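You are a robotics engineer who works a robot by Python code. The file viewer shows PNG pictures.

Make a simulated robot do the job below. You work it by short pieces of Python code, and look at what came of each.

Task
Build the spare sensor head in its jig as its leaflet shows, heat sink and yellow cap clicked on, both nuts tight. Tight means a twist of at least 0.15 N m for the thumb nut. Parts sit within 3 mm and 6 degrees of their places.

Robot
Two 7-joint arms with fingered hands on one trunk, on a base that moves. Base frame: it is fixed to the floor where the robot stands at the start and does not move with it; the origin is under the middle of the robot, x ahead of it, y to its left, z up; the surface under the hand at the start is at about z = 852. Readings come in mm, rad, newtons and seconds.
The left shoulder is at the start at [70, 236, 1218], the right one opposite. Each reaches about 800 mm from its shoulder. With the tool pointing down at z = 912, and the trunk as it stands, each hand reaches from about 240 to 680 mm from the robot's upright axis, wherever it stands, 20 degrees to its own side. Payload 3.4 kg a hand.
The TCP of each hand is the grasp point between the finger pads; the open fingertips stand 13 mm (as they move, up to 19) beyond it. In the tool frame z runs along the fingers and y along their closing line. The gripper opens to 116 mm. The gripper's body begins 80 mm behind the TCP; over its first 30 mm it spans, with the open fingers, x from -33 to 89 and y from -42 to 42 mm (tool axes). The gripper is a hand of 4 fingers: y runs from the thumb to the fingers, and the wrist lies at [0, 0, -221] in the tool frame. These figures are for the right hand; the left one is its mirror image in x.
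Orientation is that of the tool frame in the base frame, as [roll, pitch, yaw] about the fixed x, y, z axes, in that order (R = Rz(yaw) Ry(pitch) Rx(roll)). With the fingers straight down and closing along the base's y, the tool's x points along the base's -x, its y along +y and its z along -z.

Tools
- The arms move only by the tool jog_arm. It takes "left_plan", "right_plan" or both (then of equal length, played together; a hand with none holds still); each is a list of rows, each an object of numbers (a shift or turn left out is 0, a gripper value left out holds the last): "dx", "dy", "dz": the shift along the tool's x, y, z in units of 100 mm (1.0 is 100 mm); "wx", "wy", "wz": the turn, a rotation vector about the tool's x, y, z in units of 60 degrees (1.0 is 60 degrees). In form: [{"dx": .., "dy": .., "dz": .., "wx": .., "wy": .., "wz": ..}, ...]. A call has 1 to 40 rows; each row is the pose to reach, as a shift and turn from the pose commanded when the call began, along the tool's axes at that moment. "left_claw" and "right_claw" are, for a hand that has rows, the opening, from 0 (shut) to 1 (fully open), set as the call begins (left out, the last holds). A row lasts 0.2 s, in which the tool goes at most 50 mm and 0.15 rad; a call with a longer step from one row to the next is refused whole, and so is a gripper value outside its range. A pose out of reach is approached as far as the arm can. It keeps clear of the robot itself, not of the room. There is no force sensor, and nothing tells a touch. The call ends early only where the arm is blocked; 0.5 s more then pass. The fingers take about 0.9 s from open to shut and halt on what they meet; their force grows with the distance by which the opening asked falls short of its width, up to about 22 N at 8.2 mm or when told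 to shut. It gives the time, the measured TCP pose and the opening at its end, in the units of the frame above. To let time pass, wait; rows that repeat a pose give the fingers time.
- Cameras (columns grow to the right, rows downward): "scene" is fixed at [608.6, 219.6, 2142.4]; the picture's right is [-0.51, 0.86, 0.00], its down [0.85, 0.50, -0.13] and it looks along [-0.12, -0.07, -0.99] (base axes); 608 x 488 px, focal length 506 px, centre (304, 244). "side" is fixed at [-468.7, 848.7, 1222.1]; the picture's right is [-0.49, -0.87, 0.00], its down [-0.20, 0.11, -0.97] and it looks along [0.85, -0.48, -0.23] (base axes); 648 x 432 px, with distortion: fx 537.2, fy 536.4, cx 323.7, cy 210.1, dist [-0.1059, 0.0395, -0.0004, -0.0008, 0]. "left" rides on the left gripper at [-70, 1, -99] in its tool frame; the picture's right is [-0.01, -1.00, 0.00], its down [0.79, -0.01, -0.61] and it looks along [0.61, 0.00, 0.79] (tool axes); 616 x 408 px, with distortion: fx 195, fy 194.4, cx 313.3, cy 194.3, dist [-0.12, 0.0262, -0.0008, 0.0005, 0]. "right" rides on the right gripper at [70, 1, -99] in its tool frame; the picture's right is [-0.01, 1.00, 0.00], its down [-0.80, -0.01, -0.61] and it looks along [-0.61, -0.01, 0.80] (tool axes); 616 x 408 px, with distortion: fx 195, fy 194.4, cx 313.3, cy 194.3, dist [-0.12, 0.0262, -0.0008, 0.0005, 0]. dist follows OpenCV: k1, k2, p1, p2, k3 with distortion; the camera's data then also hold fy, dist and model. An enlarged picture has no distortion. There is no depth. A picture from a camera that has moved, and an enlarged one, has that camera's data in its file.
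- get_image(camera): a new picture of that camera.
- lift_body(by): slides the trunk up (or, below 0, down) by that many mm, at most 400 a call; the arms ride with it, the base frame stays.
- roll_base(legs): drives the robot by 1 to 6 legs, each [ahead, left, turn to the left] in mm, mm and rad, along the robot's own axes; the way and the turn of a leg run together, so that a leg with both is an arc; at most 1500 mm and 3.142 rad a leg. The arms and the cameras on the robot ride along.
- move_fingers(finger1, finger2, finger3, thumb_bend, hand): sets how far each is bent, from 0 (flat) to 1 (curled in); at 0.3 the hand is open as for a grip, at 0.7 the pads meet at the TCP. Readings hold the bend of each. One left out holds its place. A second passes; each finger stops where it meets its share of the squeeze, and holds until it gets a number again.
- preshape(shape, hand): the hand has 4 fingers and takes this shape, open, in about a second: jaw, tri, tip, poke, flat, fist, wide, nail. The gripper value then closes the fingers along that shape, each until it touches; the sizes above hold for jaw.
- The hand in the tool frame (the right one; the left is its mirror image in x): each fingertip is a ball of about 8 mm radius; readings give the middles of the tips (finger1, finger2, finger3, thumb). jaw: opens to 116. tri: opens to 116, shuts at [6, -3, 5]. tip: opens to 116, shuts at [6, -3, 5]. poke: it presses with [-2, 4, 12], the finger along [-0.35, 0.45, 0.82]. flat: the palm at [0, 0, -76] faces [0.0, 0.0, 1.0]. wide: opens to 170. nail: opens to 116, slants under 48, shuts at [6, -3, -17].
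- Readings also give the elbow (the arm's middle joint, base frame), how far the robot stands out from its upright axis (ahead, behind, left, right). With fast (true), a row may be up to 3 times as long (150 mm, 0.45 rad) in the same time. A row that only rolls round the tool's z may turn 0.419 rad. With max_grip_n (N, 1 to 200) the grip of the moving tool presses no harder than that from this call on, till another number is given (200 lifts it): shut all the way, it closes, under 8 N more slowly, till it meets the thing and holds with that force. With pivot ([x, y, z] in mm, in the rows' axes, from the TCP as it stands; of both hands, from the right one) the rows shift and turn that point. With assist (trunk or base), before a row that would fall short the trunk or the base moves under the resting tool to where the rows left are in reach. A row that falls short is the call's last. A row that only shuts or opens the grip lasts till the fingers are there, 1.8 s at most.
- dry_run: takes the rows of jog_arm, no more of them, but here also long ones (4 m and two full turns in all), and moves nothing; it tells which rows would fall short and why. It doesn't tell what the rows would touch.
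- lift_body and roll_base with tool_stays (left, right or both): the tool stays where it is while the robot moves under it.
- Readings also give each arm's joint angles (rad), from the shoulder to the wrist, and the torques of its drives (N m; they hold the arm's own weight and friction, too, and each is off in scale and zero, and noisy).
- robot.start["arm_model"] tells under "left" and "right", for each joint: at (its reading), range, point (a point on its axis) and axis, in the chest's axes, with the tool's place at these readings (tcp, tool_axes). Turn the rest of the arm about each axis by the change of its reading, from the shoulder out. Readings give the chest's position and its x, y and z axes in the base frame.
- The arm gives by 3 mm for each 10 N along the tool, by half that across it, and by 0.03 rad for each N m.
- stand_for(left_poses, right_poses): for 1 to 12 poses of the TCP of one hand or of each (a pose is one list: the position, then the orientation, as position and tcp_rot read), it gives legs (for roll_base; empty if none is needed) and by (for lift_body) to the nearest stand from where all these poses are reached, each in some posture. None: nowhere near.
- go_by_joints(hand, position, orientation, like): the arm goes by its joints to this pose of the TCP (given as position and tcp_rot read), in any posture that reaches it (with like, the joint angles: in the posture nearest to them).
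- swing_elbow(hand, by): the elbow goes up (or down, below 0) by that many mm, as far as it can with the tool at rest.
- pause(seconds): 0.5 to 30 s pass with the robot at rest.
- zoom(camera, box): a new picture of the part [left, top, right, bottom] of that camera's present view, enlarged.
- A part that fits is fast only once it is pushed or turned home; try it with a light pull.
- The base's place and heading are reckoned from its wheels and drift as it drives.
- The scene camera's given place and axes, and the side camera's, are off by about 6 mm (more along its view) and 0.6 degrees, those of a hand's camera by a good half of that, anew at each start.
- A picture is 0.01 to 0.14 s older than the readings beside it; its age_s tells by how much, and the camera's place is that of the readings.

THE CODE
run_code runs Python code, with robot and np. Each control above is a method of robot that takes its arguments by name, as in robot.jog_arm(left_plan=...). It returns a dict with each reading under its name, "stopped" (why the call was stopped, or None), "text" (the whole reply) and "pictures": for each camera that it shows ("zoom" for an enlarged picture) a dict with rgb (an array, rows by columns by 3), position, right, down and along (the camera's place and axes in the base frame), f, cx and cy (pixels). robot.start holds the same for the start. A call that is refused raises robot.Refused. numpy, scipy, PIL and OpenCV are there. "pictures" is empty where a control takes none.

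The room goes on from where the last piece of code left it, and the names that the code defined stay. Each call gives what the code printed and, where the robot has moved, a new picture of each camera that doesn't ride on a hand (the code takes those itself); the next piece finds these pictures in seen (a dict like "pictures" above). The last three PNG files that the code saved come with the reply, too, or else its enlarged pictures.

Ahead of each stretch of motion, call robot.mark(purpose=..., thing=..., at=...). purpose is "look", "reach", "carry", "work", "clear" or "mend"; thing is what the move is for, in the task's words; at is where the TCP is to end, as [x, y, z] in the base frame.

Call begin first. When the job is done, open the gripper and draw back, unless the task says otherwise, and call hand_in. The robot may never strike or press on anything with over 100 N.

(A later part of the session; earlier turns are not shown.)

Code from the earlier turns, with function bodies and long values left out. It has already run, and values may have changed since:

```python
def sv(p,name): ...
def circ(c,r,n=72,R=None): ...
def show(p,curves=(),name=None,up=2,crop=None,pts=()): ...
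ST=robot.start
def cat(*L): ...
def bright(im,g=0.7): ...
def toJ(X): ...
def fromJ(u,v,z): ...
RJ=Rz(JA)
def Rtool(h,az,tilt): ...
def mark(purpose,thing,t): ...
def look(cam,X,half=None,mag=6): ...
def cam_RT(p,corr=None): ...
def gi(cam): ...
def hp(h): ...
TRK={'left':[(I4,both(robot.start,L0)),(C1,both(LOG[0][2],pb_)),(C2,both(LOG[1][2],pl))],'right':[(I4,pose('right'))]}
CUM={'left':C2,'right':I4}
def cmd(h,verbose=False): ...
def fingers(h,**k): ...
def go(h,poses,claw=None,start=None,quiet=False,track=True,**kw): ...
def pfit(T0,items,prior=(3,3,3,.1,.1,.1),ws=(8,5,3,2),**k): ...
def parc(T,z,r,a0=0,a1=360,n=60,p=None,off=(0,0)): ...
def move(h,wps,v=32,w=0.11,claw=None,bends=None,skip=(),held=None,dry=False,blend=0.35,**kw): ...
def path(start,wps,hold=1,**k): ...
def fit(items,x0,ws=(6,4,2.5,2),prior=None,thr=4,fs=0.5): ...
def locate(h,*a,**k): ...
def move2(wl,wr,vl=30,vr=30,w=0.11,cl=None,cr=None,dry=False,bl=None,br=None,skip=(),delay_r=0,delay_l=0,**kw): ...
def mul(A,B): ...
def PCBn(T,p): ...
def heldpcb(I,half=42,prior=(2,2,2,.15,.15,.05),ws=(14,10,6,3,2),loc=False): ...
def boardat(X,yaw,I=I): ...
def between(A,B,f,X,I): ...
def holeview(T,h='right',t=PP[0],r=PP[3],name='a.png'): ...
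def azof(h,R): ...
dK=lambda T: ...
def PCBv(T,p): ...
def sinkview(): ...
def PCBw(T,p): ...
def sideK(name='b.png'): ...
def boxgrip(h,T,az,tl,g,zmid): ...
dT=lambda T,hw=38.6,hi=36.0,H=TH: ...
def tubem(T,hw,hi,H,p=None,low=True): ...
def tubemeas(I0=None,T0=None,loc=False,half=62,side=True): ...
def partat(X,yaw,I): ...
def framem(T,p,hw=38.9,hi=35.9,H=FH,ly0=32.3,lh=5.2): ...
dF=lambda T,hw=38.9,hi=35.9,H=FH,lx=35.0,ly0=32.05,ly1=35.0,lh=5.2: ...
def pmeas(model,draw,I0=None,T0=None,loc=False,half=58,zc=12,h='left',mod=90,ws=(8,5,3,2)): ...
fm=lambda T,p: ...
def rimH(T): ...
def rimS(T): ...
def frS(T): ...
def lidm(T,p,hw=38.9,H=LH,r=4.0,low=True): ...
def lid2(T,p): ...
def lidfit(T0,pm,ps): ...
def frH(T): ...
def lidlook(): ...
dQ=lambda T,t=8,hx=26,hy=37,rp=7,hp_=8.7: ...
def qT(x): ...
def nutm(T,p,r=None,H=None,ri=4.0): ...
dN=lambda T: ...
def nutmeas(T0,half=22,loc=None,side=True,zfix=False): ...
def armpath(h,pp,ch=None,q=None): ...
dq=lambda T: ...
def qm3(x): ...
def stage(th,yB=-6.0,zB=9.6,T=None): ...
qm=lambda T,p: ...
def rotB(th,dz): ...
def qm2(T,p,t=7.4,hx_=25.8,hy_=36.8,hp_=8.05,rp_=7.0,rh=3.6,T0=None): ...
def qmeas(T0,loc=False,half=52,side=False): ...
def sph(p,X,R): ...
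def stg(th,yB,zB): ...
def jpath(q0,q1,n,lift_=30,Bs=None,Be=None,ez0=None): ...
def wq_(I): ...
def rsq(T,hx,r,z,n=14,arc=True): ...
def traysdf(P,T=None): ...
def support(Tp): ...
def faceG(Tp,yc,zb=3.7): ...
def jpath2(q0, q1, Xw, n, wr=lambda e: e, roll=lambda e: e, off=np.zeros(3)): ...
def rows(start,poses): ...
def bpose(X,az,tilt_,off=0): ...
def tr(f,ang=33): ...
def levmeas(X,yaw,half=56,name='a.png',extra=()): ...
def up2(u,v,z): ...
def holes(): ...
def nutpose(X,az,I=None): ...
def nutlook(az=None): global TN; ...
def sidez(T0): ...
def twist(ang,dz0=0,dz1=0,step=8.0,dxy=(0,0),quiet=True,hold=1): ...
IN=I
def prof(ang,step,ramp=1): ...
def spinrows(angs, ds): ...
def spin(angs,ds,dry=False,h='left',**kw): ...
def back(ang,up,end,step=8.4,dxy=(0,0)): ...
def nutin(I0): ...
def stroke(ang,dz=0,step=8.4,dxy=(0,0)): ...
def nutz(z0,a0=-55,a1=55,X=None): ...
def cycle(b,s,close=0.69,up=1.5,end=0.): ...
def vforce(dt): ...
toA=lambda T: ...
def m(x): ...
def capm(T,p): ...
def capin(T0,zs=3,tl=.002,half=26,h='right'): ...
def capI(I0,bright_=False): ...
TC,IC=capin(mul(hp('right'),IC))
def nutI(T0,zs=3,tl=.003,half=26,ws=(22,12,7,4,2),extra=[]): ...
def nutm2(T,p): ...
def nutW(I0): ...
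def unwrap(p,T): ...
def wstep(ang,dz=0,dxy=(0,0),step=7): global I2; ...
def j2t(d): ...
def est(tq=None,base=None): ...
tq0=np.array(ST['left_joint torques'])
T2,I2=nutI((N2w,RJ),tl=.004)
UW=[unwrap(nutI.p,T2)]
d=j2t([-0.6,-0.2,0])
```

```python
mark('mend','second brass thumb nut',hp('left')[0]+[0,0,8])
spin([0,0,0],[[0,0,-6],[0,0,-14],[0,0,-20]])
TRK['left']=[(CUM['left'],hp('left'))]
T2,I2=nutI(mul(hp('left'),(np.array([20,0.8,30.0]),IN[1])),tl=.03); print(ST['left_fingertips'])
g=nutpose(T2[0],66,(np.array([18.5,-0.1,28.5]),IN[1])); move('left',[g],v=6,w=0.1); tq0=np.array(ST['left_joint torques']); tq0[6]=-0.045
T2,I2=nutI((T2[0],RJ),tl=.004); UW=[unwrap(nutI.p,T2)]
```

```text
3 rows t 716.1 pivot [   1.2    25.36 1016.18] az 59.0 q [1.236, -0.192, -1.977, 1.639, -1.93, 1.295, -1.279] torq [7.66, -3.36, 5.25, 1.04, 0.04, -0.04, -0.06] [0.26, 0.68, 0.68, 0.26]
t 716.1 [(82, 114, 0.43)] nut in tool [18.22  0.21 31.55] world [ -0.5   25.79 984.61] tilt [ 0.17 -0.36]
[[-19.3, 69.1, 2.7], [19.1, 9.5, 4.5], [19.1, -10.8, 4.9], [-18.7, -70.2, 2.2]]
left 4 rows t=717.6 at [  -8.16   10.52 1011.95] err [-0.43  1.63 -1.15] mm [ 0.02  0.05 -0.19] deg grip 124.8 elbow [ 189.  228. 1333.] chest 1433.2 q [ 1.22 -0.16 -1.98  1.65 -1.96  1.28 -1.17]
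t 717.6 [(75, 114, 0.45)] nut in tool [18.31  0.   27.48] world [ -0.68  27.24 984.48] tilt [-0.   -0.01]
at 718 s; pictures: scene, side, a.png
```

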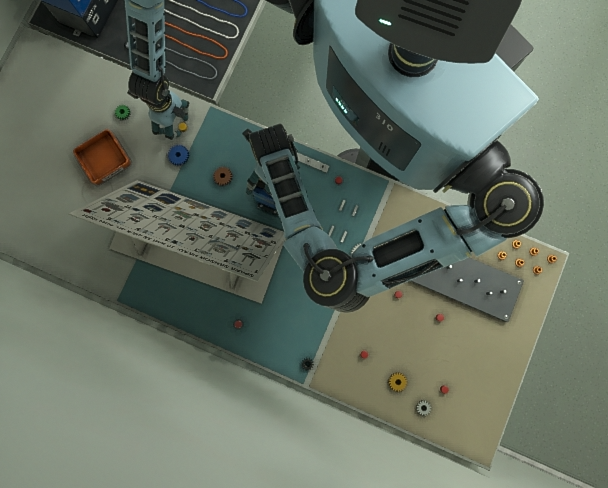

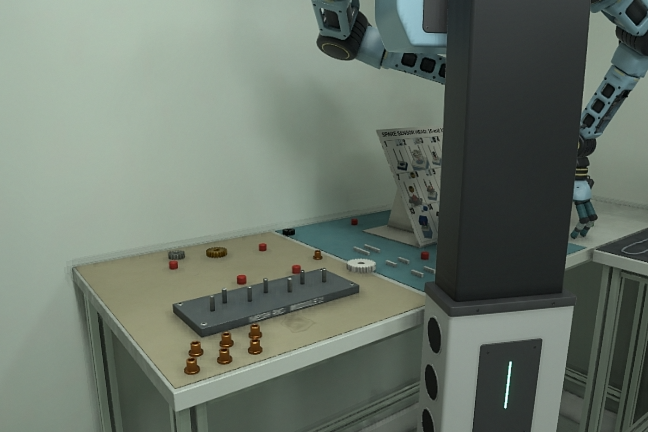

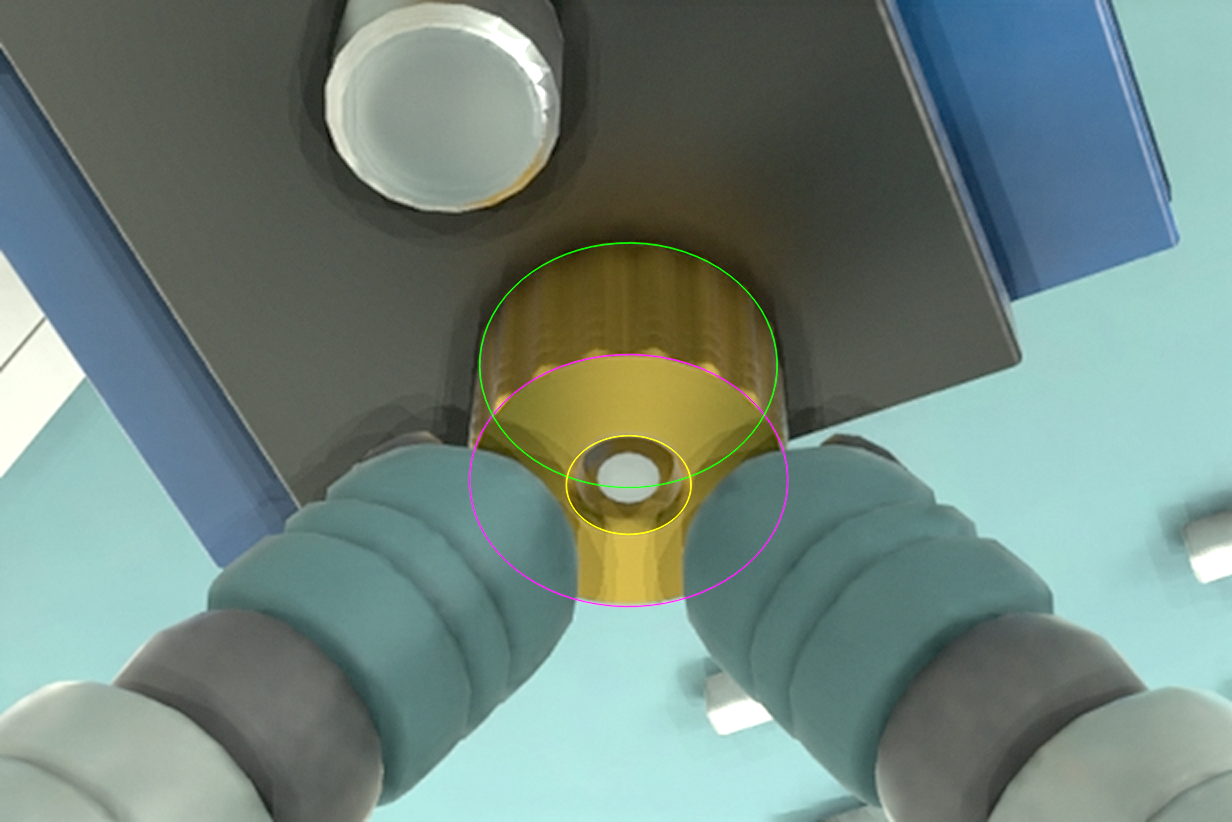

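```python
mark('work','second brass thumb nut',hp('left')[0]-[0,0,3]); PIV=np.array([18.5,0,0.]); d=j2t([0.2,0.4,0])
spin([0]*4,[[d[0]*s,d[1]*s,z] for s,z in ((.2,2.5),(.5,8),(.8,14),(1,18))])
F,Tq=est(); print(F,Tq,ST['left_fingertips'][1:3]); I2=nutW([18.5,0,25.3]); UW.append(unwrap(nutW.p,nutW.T))
if not ST.get('stopped') and np.hypot(F[0],F[1])<5 and abs(I2[0][1])<1.2:
    d=j2t([-F[0]*0.2,-F[1]*0.2,0]); PIV=np.array([I2[0][0],I2[0][1],0]); wstep(5,dz=1.0,dxy=d[:2],step=3)
```

```text
4 rows t 718.9 pivot [  -1.01   25.86 1008.16] az 65.8 q [1.213, -0.182, -1.979, 1.616, -1.953, 1.279, -1.182] torq [1.61, 1.26, -4.88, -2.19, -0.02, -0.89, -0.07] [0.26, 0.68, 0.69, 0.26]
[ -0.7   0.1 -38.4] -0.036 [[18.7, 11.4, 3.8], [19.0, -9.8, 4.4]]
t 718.9 [(46, 76, 0.49)] nut in tool [19.01 -0.19 25.2 ]
3 rows t 719.9 pivot [  -1.11   26.08 1008.15] az 61.2 q [1.223, -0.192, -1.99, 1.621, -1.95, 1.278, -1.246] torq [0.57, 1.42, -6.67, -1.45, 0.15, -1.02, -0.21] [0.26, 0.68, 0.69, 0.26]
   F,T (array([ -1.2,   1.2, -43.1]), -0.207) [[18.9, 10.6, 4.9], [19.0, -9.8, 4.4]]
t 719.9 [(45, 76, 0.47)] nut in tool [18.93 -0.44 25.33]
at 720 s; pictures: scene, side, a.png, b.png
```

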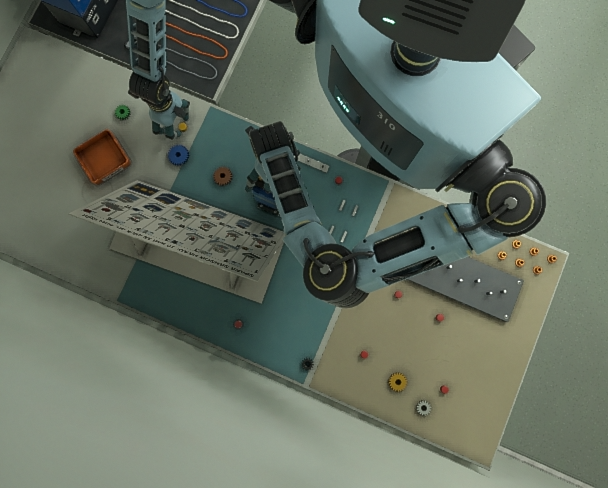

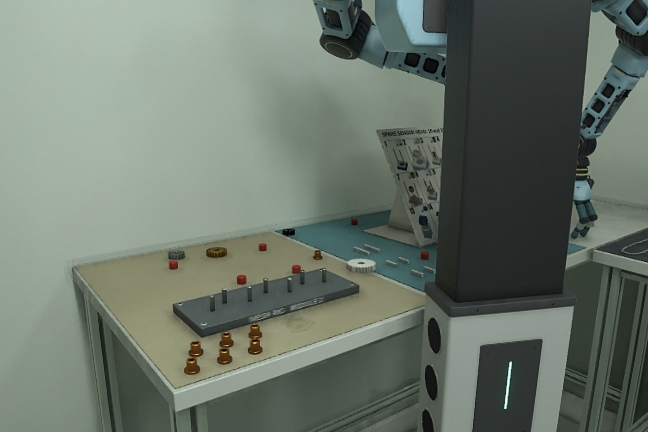

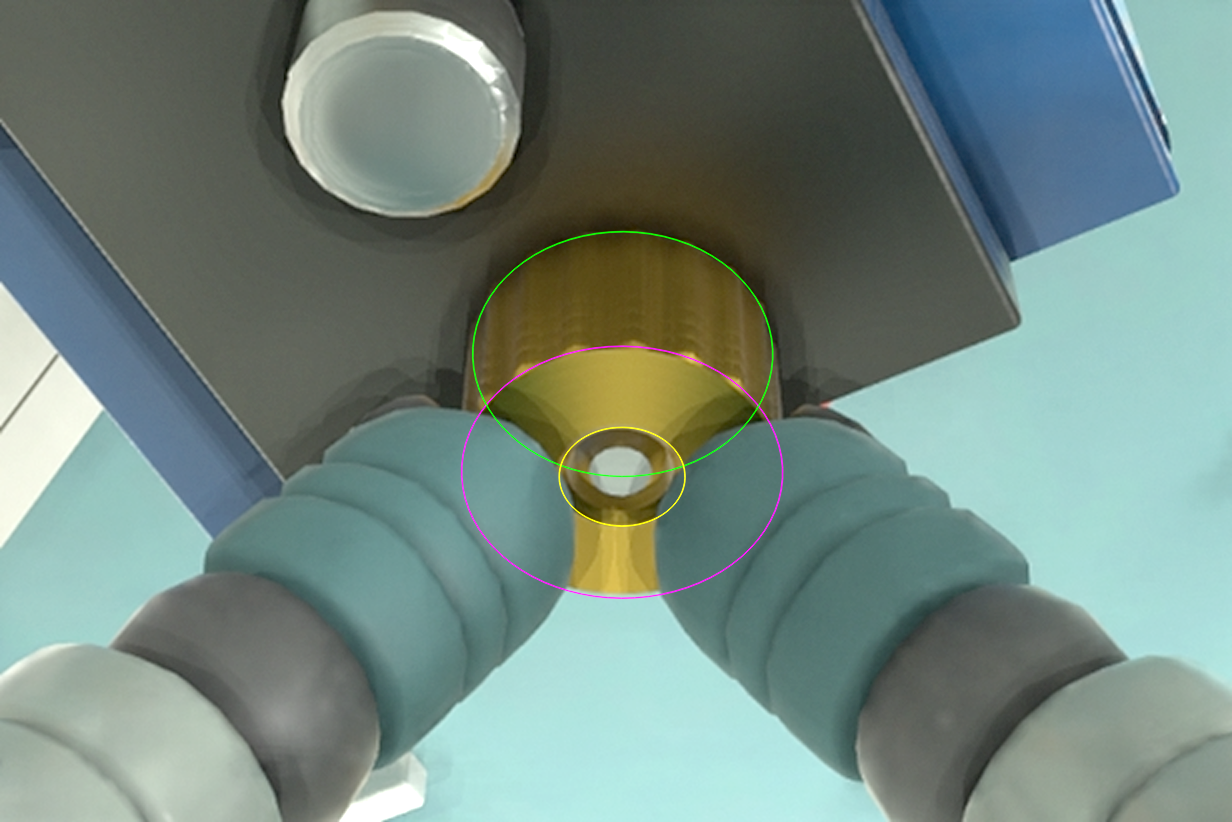

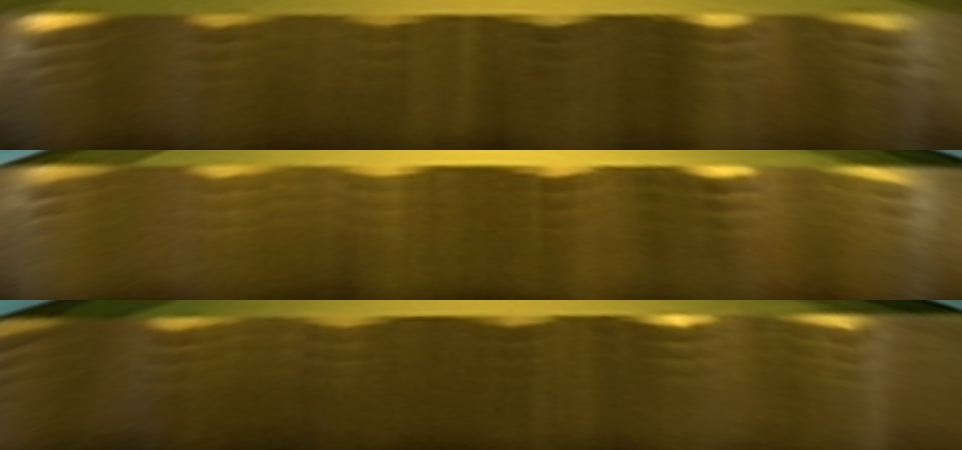

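```python
Lpark=(fromJ(70,290,1075),Rtool('left',75,0))
mark('clear','second brass thumb nut',Lpark[0])
spin([0,0,0,0],[[0,0,-6],[0,0,-14],[0,0,-23],[0,0,-32]])
TRK['left']=[(CUM['left'],hp('left'))]
pl=look('left',fromJ(0,0,990),half=55); sv(bright(pl['rgb']),'b.png')
locate('left',look('left',fromJ(0,0,865),half=80))
pl=look('left',fromJ(0,0,990),half=22)
def pinm(T,p): return cat(parc(T,7.6,6.9,100,260,30,p),parc(T,0.2,7.0,-70,70,20,p))
TPIN=pfit((fromJ(0.2,1.0,985.2),RJ),[(pl,lambda T:pinm(T,pl))],prior=(3,3,.3,.001,.001,.001),ws=(18,10,6,3),thr=2); print(toJ(TPIN[0]),fit.info)
T2,I2=nutI(mul(hp('left'),(np.array([18.5,0,39.5]),IN[1])),tl=.004,half=40,extra=[circ(TPIN[0],7),circ(TPIN[0]+[0,0,7.6],6.9)])
gi('right'); print(toJ(hp('right')[0]),ST['right_fingertips'])
import shutil; shutil.copy('a.png','c.png')
TC,IC=capin(mul(hp('right'),IC))
```

```text
4 rows t 721.2 pivot [  -1.     26.68 1025.09] az 60.8 q [1.258, -0.166, -1.962, 1.689, -1.937, 1.29, -1.23] torq [8.21, -2.17, 5.28, 1.38, 0.02, 0.04, -0.02] [0.26, 0.67, 0.68, 0.26]
locate left [('jn_l', 0.2), ('jn_r', 0.1), ('jr_f', 0.3), ('jr_n', 0.3)] shift [0.87 1.22 1.54] mm [ 0.02 -0.05  0.07] deg
[  0.23   0.63 985.39] [(34, 50, 0.32)]
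t 721.2 [(102, 114, 0.4)] nut in tool [18.52 -0.23 41.92] world [ -0.1   27.3  984.71] tilt [-0.01 -0.09]
[ -69.42 -324.56  864.57] [[18.2, 29.7, 5.0], [-19.3, 23.6, 5.3], [-19.2, -23.5, 4.7], [17.7, -31.0, 5.2]]
[ -68.61 -301.8   848.61] [(40, 40, 0.27)] tilt [ 0.51 -0.85] in tool [-22.69  -0.96  16.04]
at 721 s; pictures: scene, side, b.png, c.png, a.png
```

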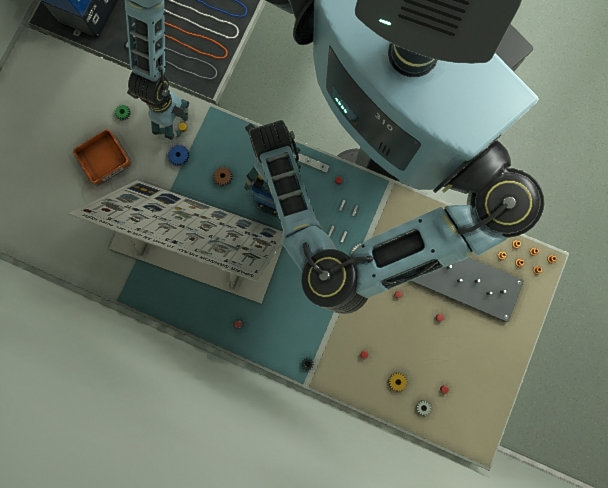

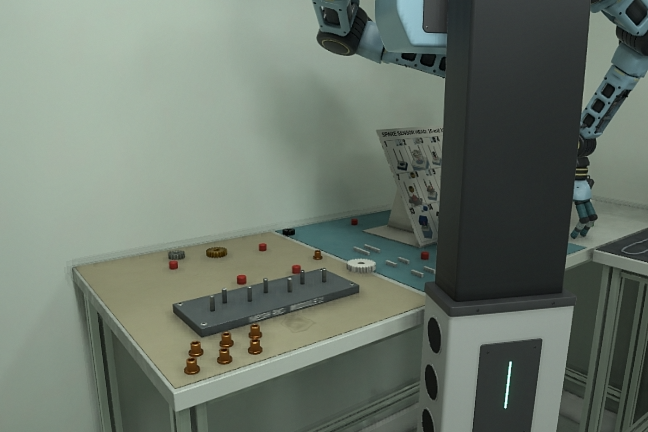

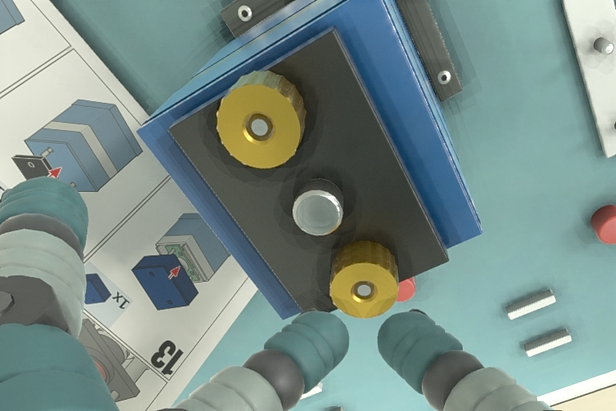

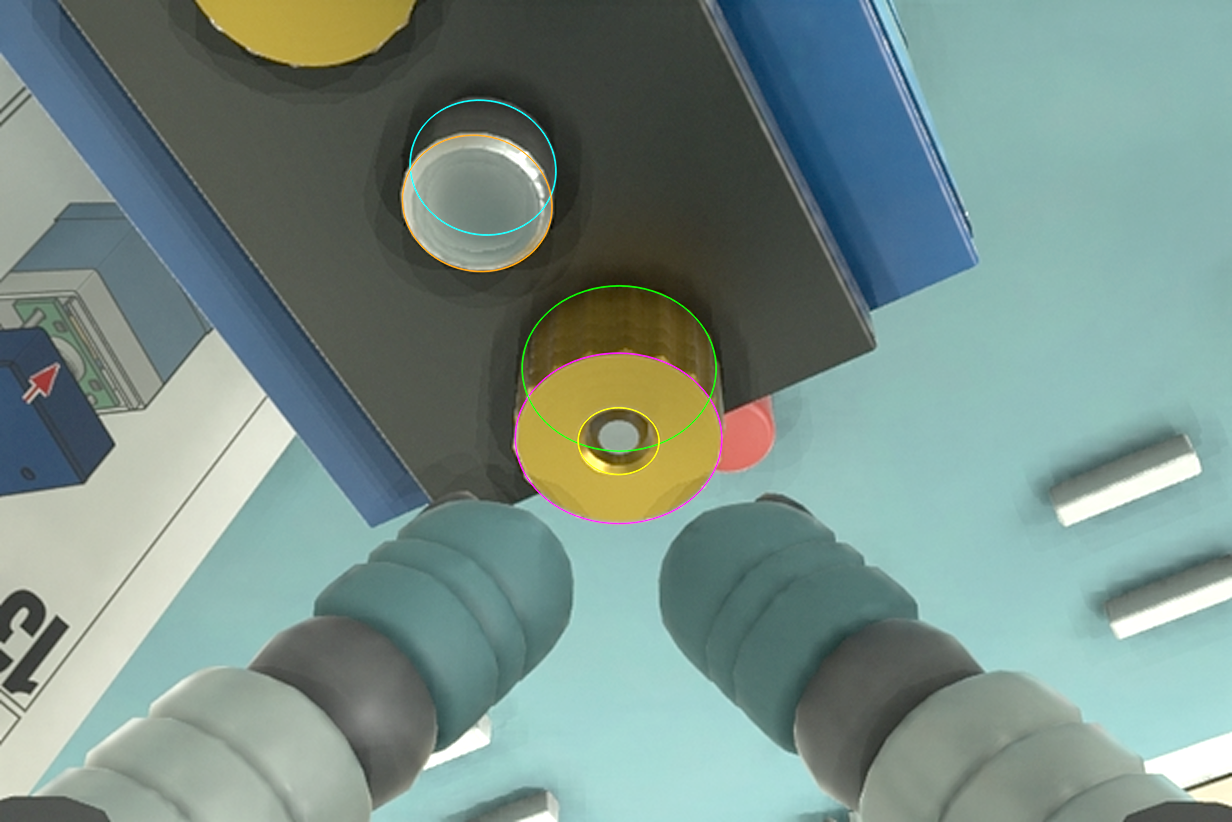

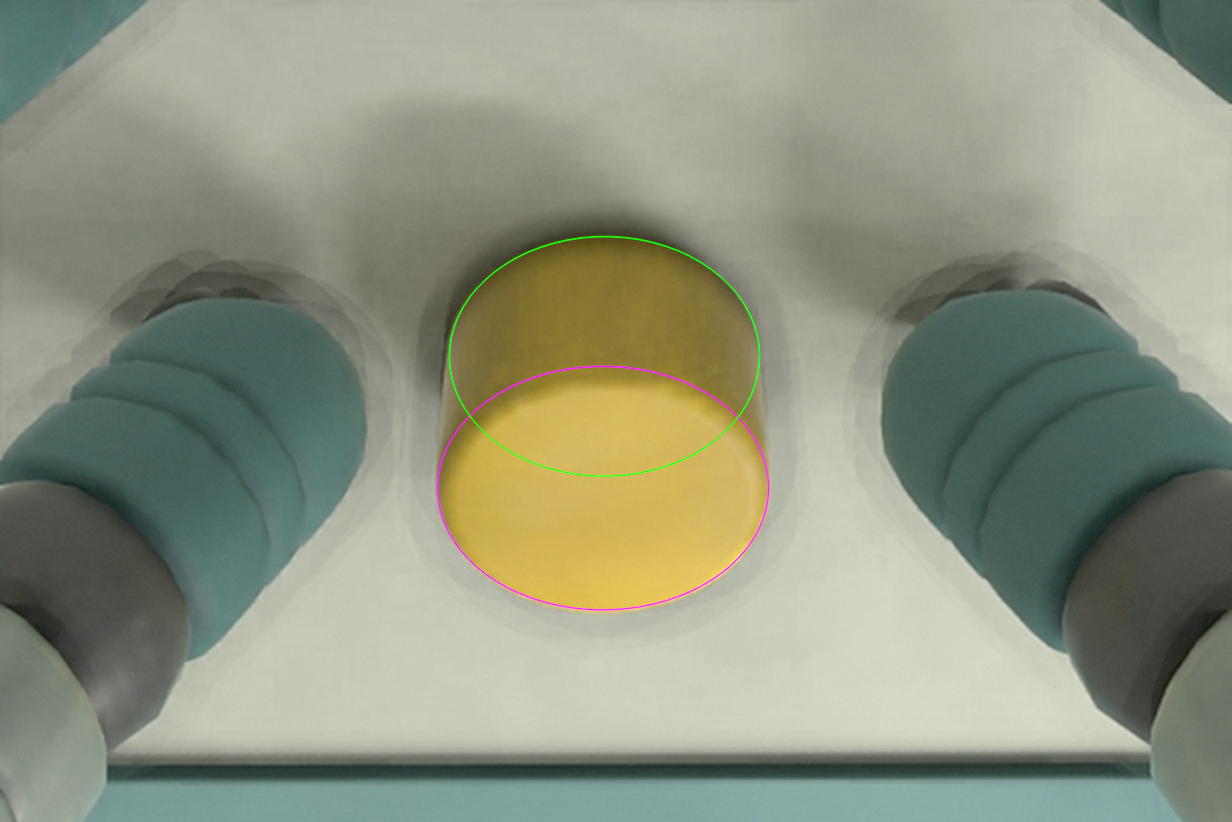

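```python
TRK['right']=[(CUM['right'],hp('right'))]
H=hp('right'); gr=(H[0]+H[1]@[-4.2,-0.7,-0.1],H[1])
Hl=hp('left'); wl=[(Hl[0]+RJ@[8,45,22],Hl[1]),Lpark]
move2(wl,[gr],vl=32,vr=3,dry=True,bl=[.3]*4)
```

```text
L clear [(32.9, 'plate', 1, [-19.0, 65.0, 2.0]), (38.4, 'rodR', 0, [-19.0, 66.0, 5.0]), (38.5, 'tubeJ', 0, [-19.0, 66.0, 5.0])]
14 hands apart 241 left hand would fall short: row 10, 11, 12, 13, 14 (row 10: joint 4 at its end (1 is at the shoulder); short by 28.0 mm and 0.035 rad; the last pose is in reach with the trunk moved by -450.0 mm; with assist the robot looks for a place from which the rows are in reach)
left fingertips at the last pose, as now bent (base frame): [[482.0, 258.0, 1070.0], [430.0, 303.0, 1068.0], [407.0, 307.0, 1068.0], [344.0, 277.0, 10
left [ 1.63  1.04 -2.44  2.49 -2.34  1.24 -1.15] 117.2 elbow [ 232.  529. 1422.]
right [ 1.06  1.14 -2.14  1.43 -1.74  0.53  0.  ] 0.0 elbow [-217. -295. 1351.]
at 721 s; pictures: scene, side
```

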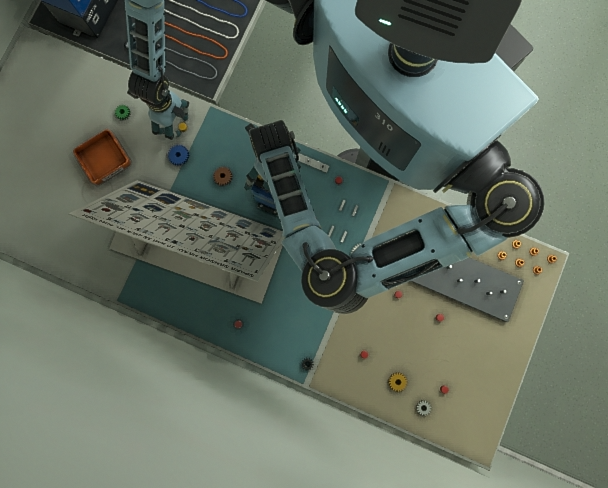

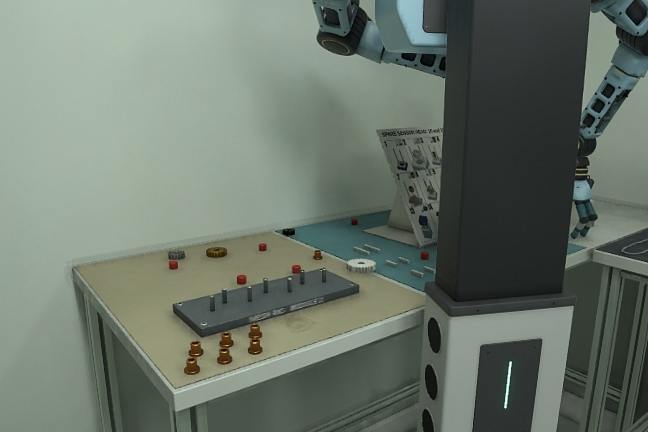

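```python
Lpark=(fromJ(215,310,1020),Rtool('left',95,0)); wl=[(fromJ(25,65,1038),Rtool('left',64,0)),(fromJ(135,210,1030),Rtool('left',80,0)),Lpark]
move2(wl,[gr],vl=32,vr=3,dry=True,bl=[.3]*4); print(armpath('left',path(hp('left'),wl,v=32)))
```

```text
L clear [(33.2, 'plate', 0, [-19.0, 66.0, 5.0]), (36.1, 'leaflet', 6, [-19.0, 66.0, 5.0]), (37.9, 'tubeJ', 0, [-19.0, 66.0, 5.0])]
16 hands apart 241 every row is in reach
left fingertips at the last pose, as now bent (base frame): [[629.0, 319.0, 1014.0], [565.0, 344.0, 1012.0], [542.0, 340.0, 1012.0], [492.0, 290.0, 1014.0]]
right fingertips at the last pose, as now bent (base frame): [[325.0, -356.0, 863.0], [326.0, -318.0, 863.0], [373.0, -312.0, 863.0], [384.0, -348.0, 863.0]]
left [ 1.56  1.19 -2.3   2.24 -2.09  1.01 -1.41] 0.0 elbow [ 209.  561. 1414.]
right [ 1.06  1.14 -2.14  1.43 -1.74  0.53  0.  ] 0.0 elbow [-217. -295. 1351.]
((124, 'wall', 7), array([ 1.56,  1.19, -2.3 ,  2.24, -2.09,  1.01, -1.41]), array([ 209.,  561., 1414.]))
at 721 s; pictures: scene, side
```

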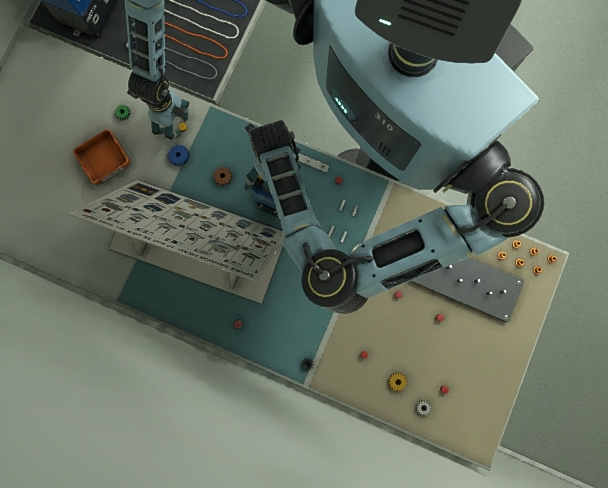

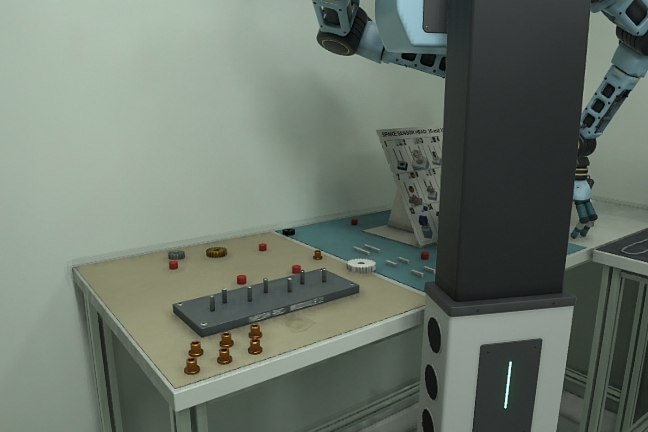

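```python
mark('clear','second brass thumb nut (left hand); the right hand centres on the yellow cap',Lpark[0])
move2(wl,[gr],vl=32,vr=3,cl=1.0,delay_r=9)
TC,IC=capin((TC[0],RJ))
```

```text
left 16 rows t=725.5 at [ 216.2   310.24 1017.67] err [ 1.16  0.39 -2.33] mm [-0.17 -0.04 -0.27] deg grip 115.9 elbow [ 208.  570. 1400.] chest 1434.7 q [ 1.43  1.2  -2.17  2.23 -2.11  1.05 -1.42]
right 16 rows t=725.5 at [ -67.1  -318.12  866.7 ] err [1.36 2.42 2.01] mm [-0.08 -0.   -0.02] deg grip 44.7 elbow [-216. -291. 1357.] chest 1434.7 q [ 1.05  1.14 -2.13  1.43 -1.74  0.52 -0.01]
[ -67.48 -300.94  848.12] [(40, 40, 0.28)] tilt [-0. -0.] in tool [-17.14   0.27  18.63]
at 726 s; pictures: scene, side, a.png
```

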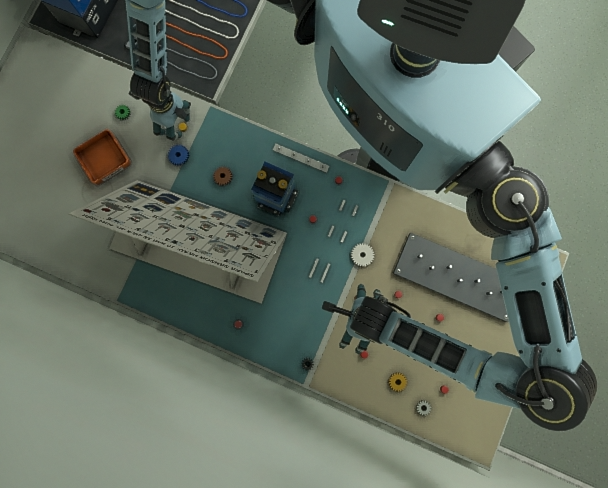

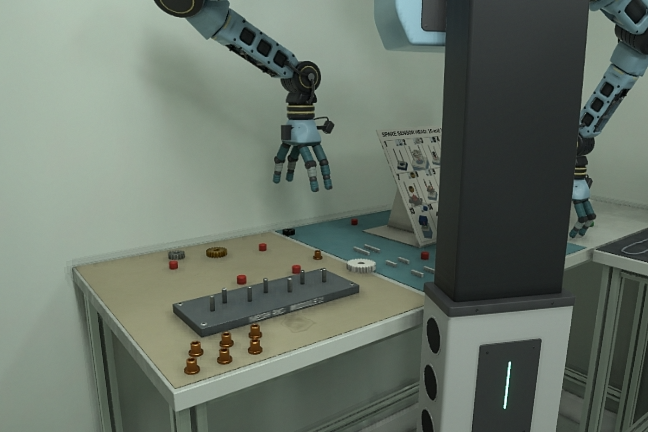

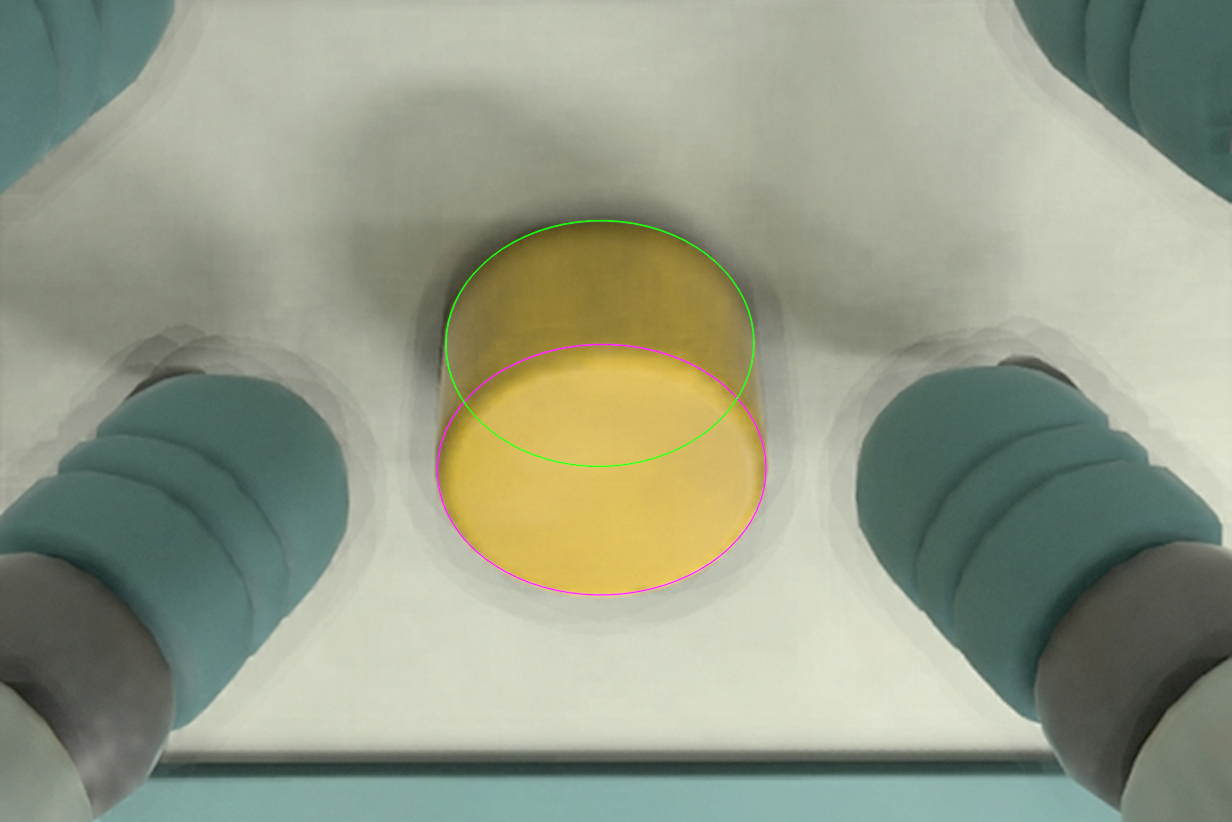

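```python
mark('reach','yellow cap',hp('right')[0]-[0,0,2.7])
C=cmd('right'); go('right',[(C[0]+C[1]@[1.0,0.2,2.8],C[1])],start=C)
TC,IC=capin((TC[0],RJ))
if abs(IC[0][0]+18.4)<0.9 and 15.0<IC[0][2]<16.7:
    fingers('right',finger2=0.71,finger3=0.71); IC=capI(IC)
```

```text
right 1 rows t=726.1 at [ -67.11 -321.06  864.35] err [ 0.96 -0.96  1.24] mm [-0.07 -0.03 -0.01] deg grip 44.7 elbow [-215. -287. 1354.] chest 1434.7 q [ 1.04  1.14 -2.13  1.42 -1.73  0.52 -0.02]
[ -67.51 -302.62  848.23] [(40, 40, 0.28)] tilt [ 0. -0.] in tool [-18.41   0.3   16.15]
t 726.9 bend [0.55, 0.63, 0.64, 0.55] tips [[18.2, 29.7, 5.0], [-19.1, 17.2, 7.1], [-18.3, -15.6, 7.4], [17.7, -31.0, 5.2]] w 44.7
t 726.9 [(39, 40, 0.26)] tilt [ 0.25 -1.16] cap in tool [-18.29   0.47  16.52] mid [-18.12   0.43   7.12]
at 727 s; pictures: scene, side, a.png
```

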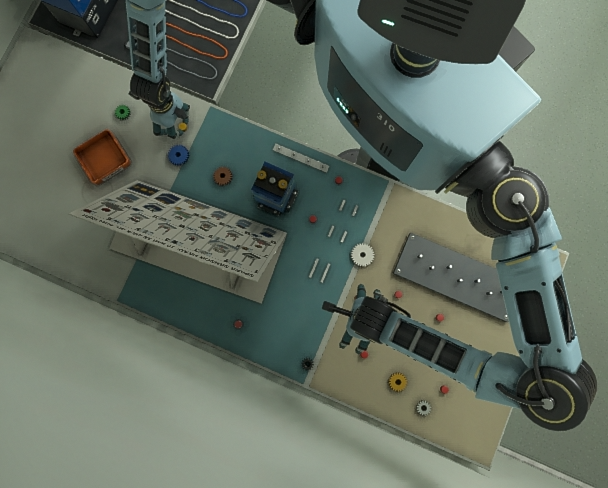

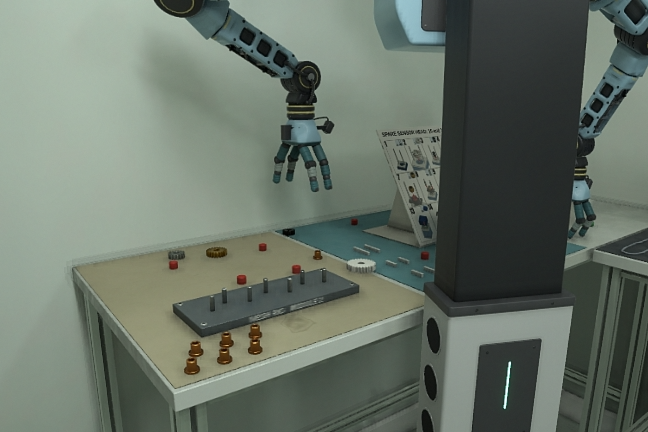

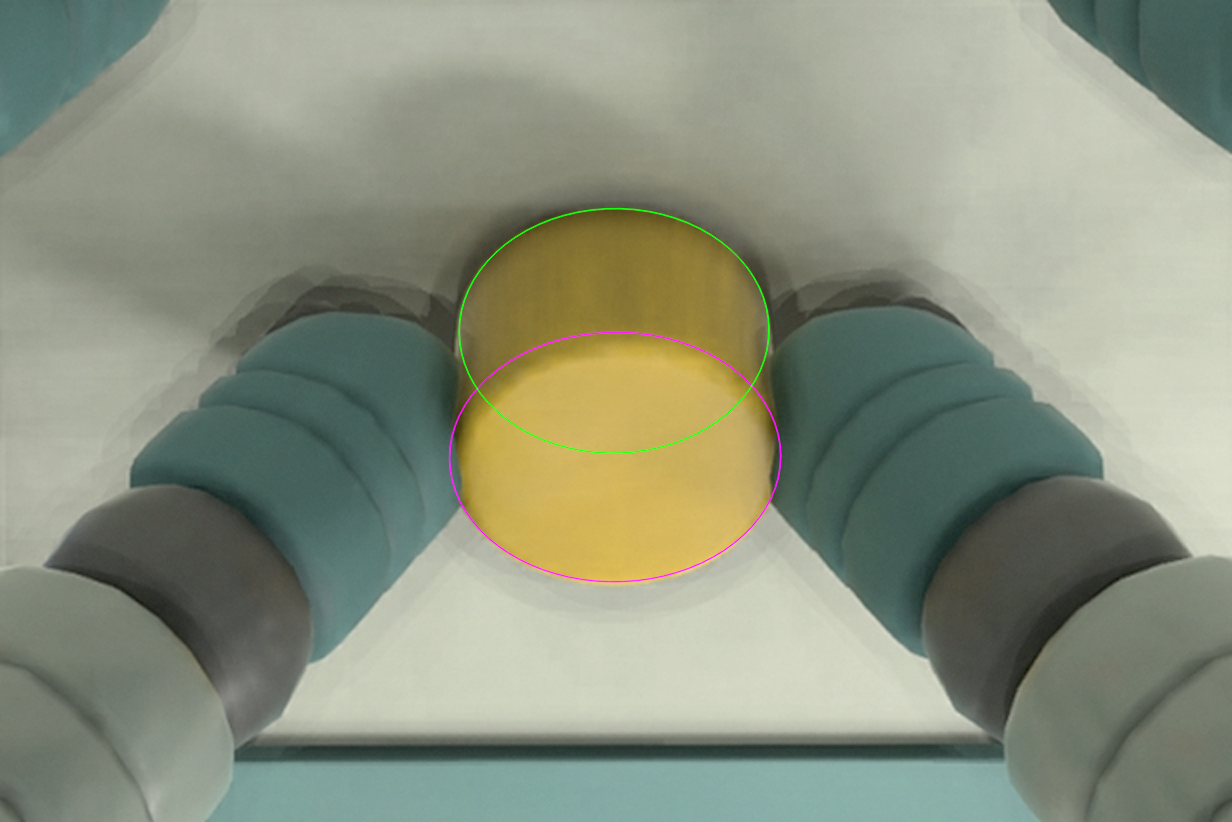

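```python
H=hp('right'); Rr=Rtool('right',90,0); PINW=fromJ(0.2,0.7,984.5)
Hov=(PINW+[0,0,34]-Rr@IC[0],Rr); print(toJ(Hov[0]))
wr=[(H[0]+[0,0,25],H[1]),(fromJ(-55,-270,960),Rr),(fromJ(-25,-150,1030),Rr),Hov]
pp=move('right',wr,v=32,dry=True,bends=[.55,.64,.64,.55],skip=('cap',)); print(armpath('right',pp))
```

```text
[   0.67  -17.59 1035.02]
clear [(1.9, 'table', 0, [19.0, 30.0, 5.0]), (21.3, 'o13', 0, [-19.0, -29.0, -14.0]), (25.8, 'rodR', 13, [-19.0, -17.0, 5.0]), (28.2, 'plate', 12, [-19.0, -17.0, 5.0])]
17 every row is in reach [ 1.23  0.83 -1.98  2.34 -2.22  1.3   1.21] 0.0 elbow [-123. -278. 1356.]
((226, 'leaflet', 0), array([ 1.23,  0.83, -1.98,  2.34, -2.22,  1.3 ,  1.21]), array([-123., -278., 1356.]))
at 727 s; pictures: scene, side
```

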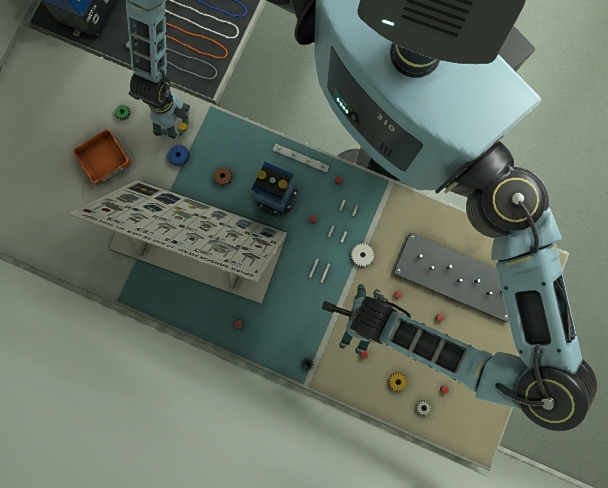

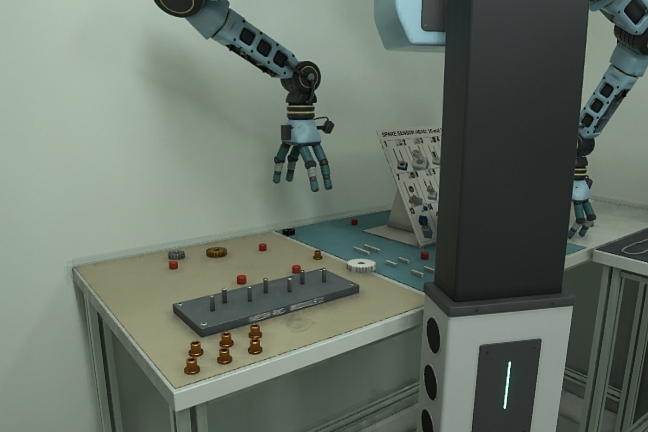

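```python
mark('carry','yellow cap',Hov[0])
move('right',wr,v=32)
print(ST['right_fingertips'],ST['right_bend'])
IC=capI(IC)
p=locate('right',look('right',fromJ(0,0,865),half=80))
print(toJ(hp('right')[0]), toJ(mul(hp('right'),IC)[0]))
pp_=look('right',fromJ(0,0,995),half=45); sv(bright(pp_['rgb']) if False else pp_['rgb'],'b.png')
```

```text
right 17 rows t=731.3 at [  -0.59  -17.07 1033.66] err [-0.82  0.2  -0.31] mm [-0.28 -0.04 -0.09] deg grip 44.7 elbow [-128. -274. 1352.] chest 1434.0 q [ 1.21  0.84 -1.97  2.36 -2.24  1.31  1.21]
[[18.2, 29.7, 5.0], [-19.1, 17.2, 7.1], [-18.6, -15.8, 5.7], [17.7, -31.0, 5.2]] [0.55, 0.63, 0.64, 0.55]
t 731.3 [(40, 40, 0.23)] tilt [-1.35 -0.04] cap in tool [-18.27   0.42  16.9 ] mid [-18.23   0.64   7.5 ]
locate right [('jr_f', 0.1), ('jr_n', 0.1)] shift [0.3  2.32 0.71] mm [ 0.06 -0.01  0.  ] deg
[  -0.01  -14.81 1034.37] [  -0.4     3.41 1017.41]
at 731 s; pictures: scene, side, a.png, b.png
```

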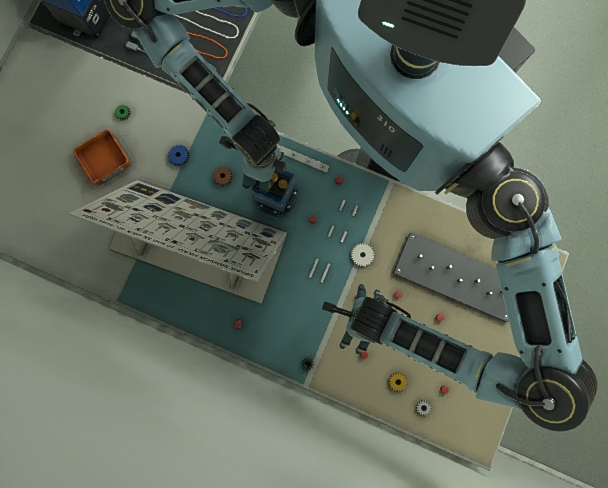

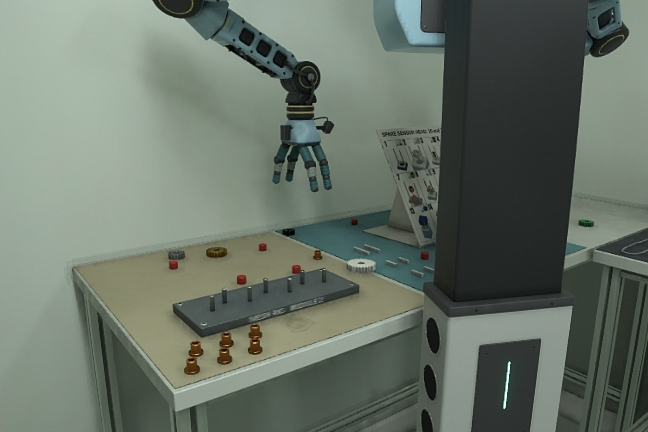

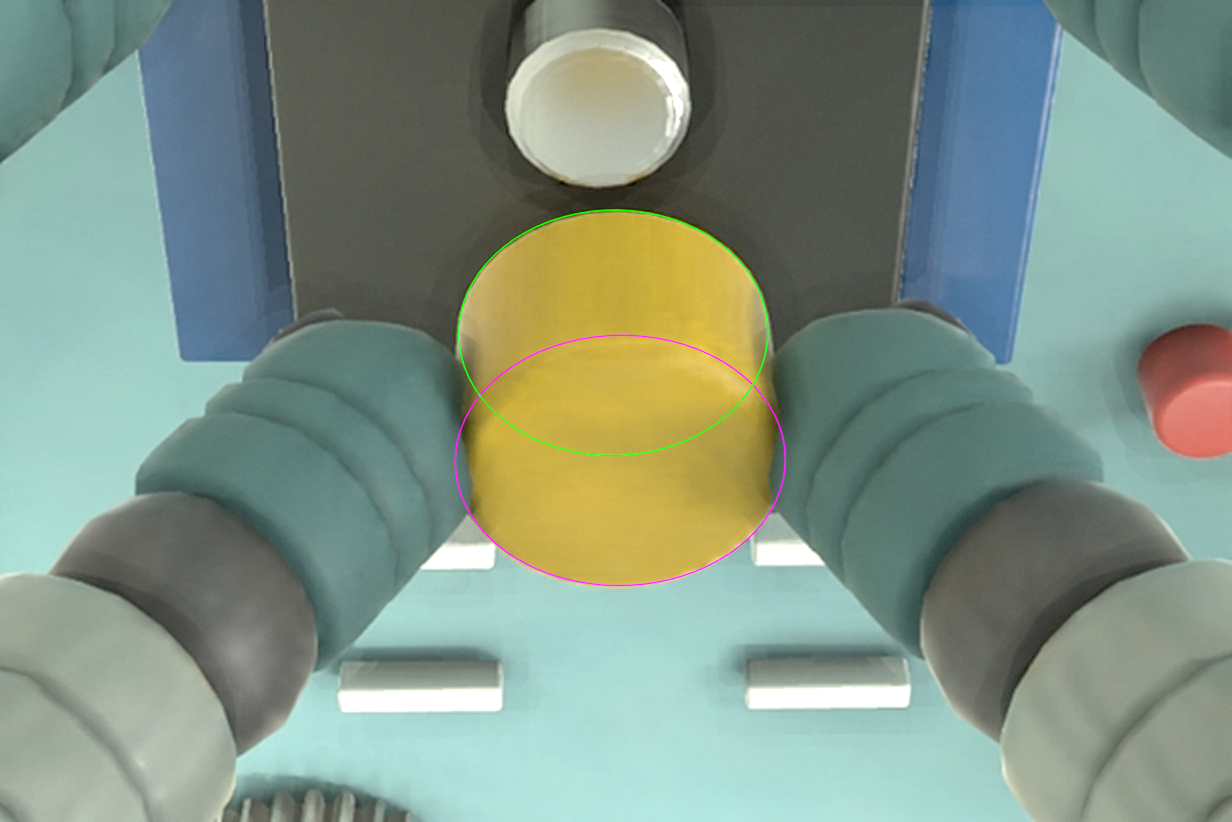

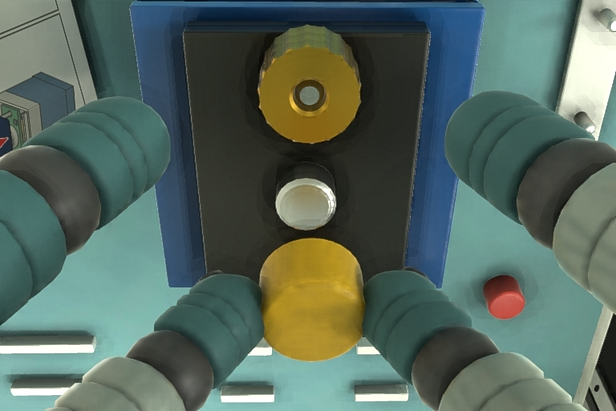

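```python
p=look('right',fromJ(0,0,990),half=24)
for zs in (.01,3):
    T=pfit((PINW,np.eye(3)),[(p,lambda T:pinm(T,p))],prior=(3,3,zs,.001,.001,.001),ws=(16,10,6,3,2),thr=2)
    print(zs,toJ(T[0]),fit.info)
im=show(p,[circ(T[0]+[0,0,7.6],6.9),circ(T[0]+[0,0,.2],7.0)]).astype(float); sv(np.clip((im/255)**0.6*290,0,255).astype(np.uint8),'a.png')
print(toJ(cam_RT(p)[1]))
```

```text
0.01 [  0.43   1.09 984.5 ] [(39, 50, 0.47)]
3 [  0.45  -1.23 987.93] [(44, 50, 0.23)]
[   0.07  -85.29 1132.78]
at 731 s; pictures: a.png
```

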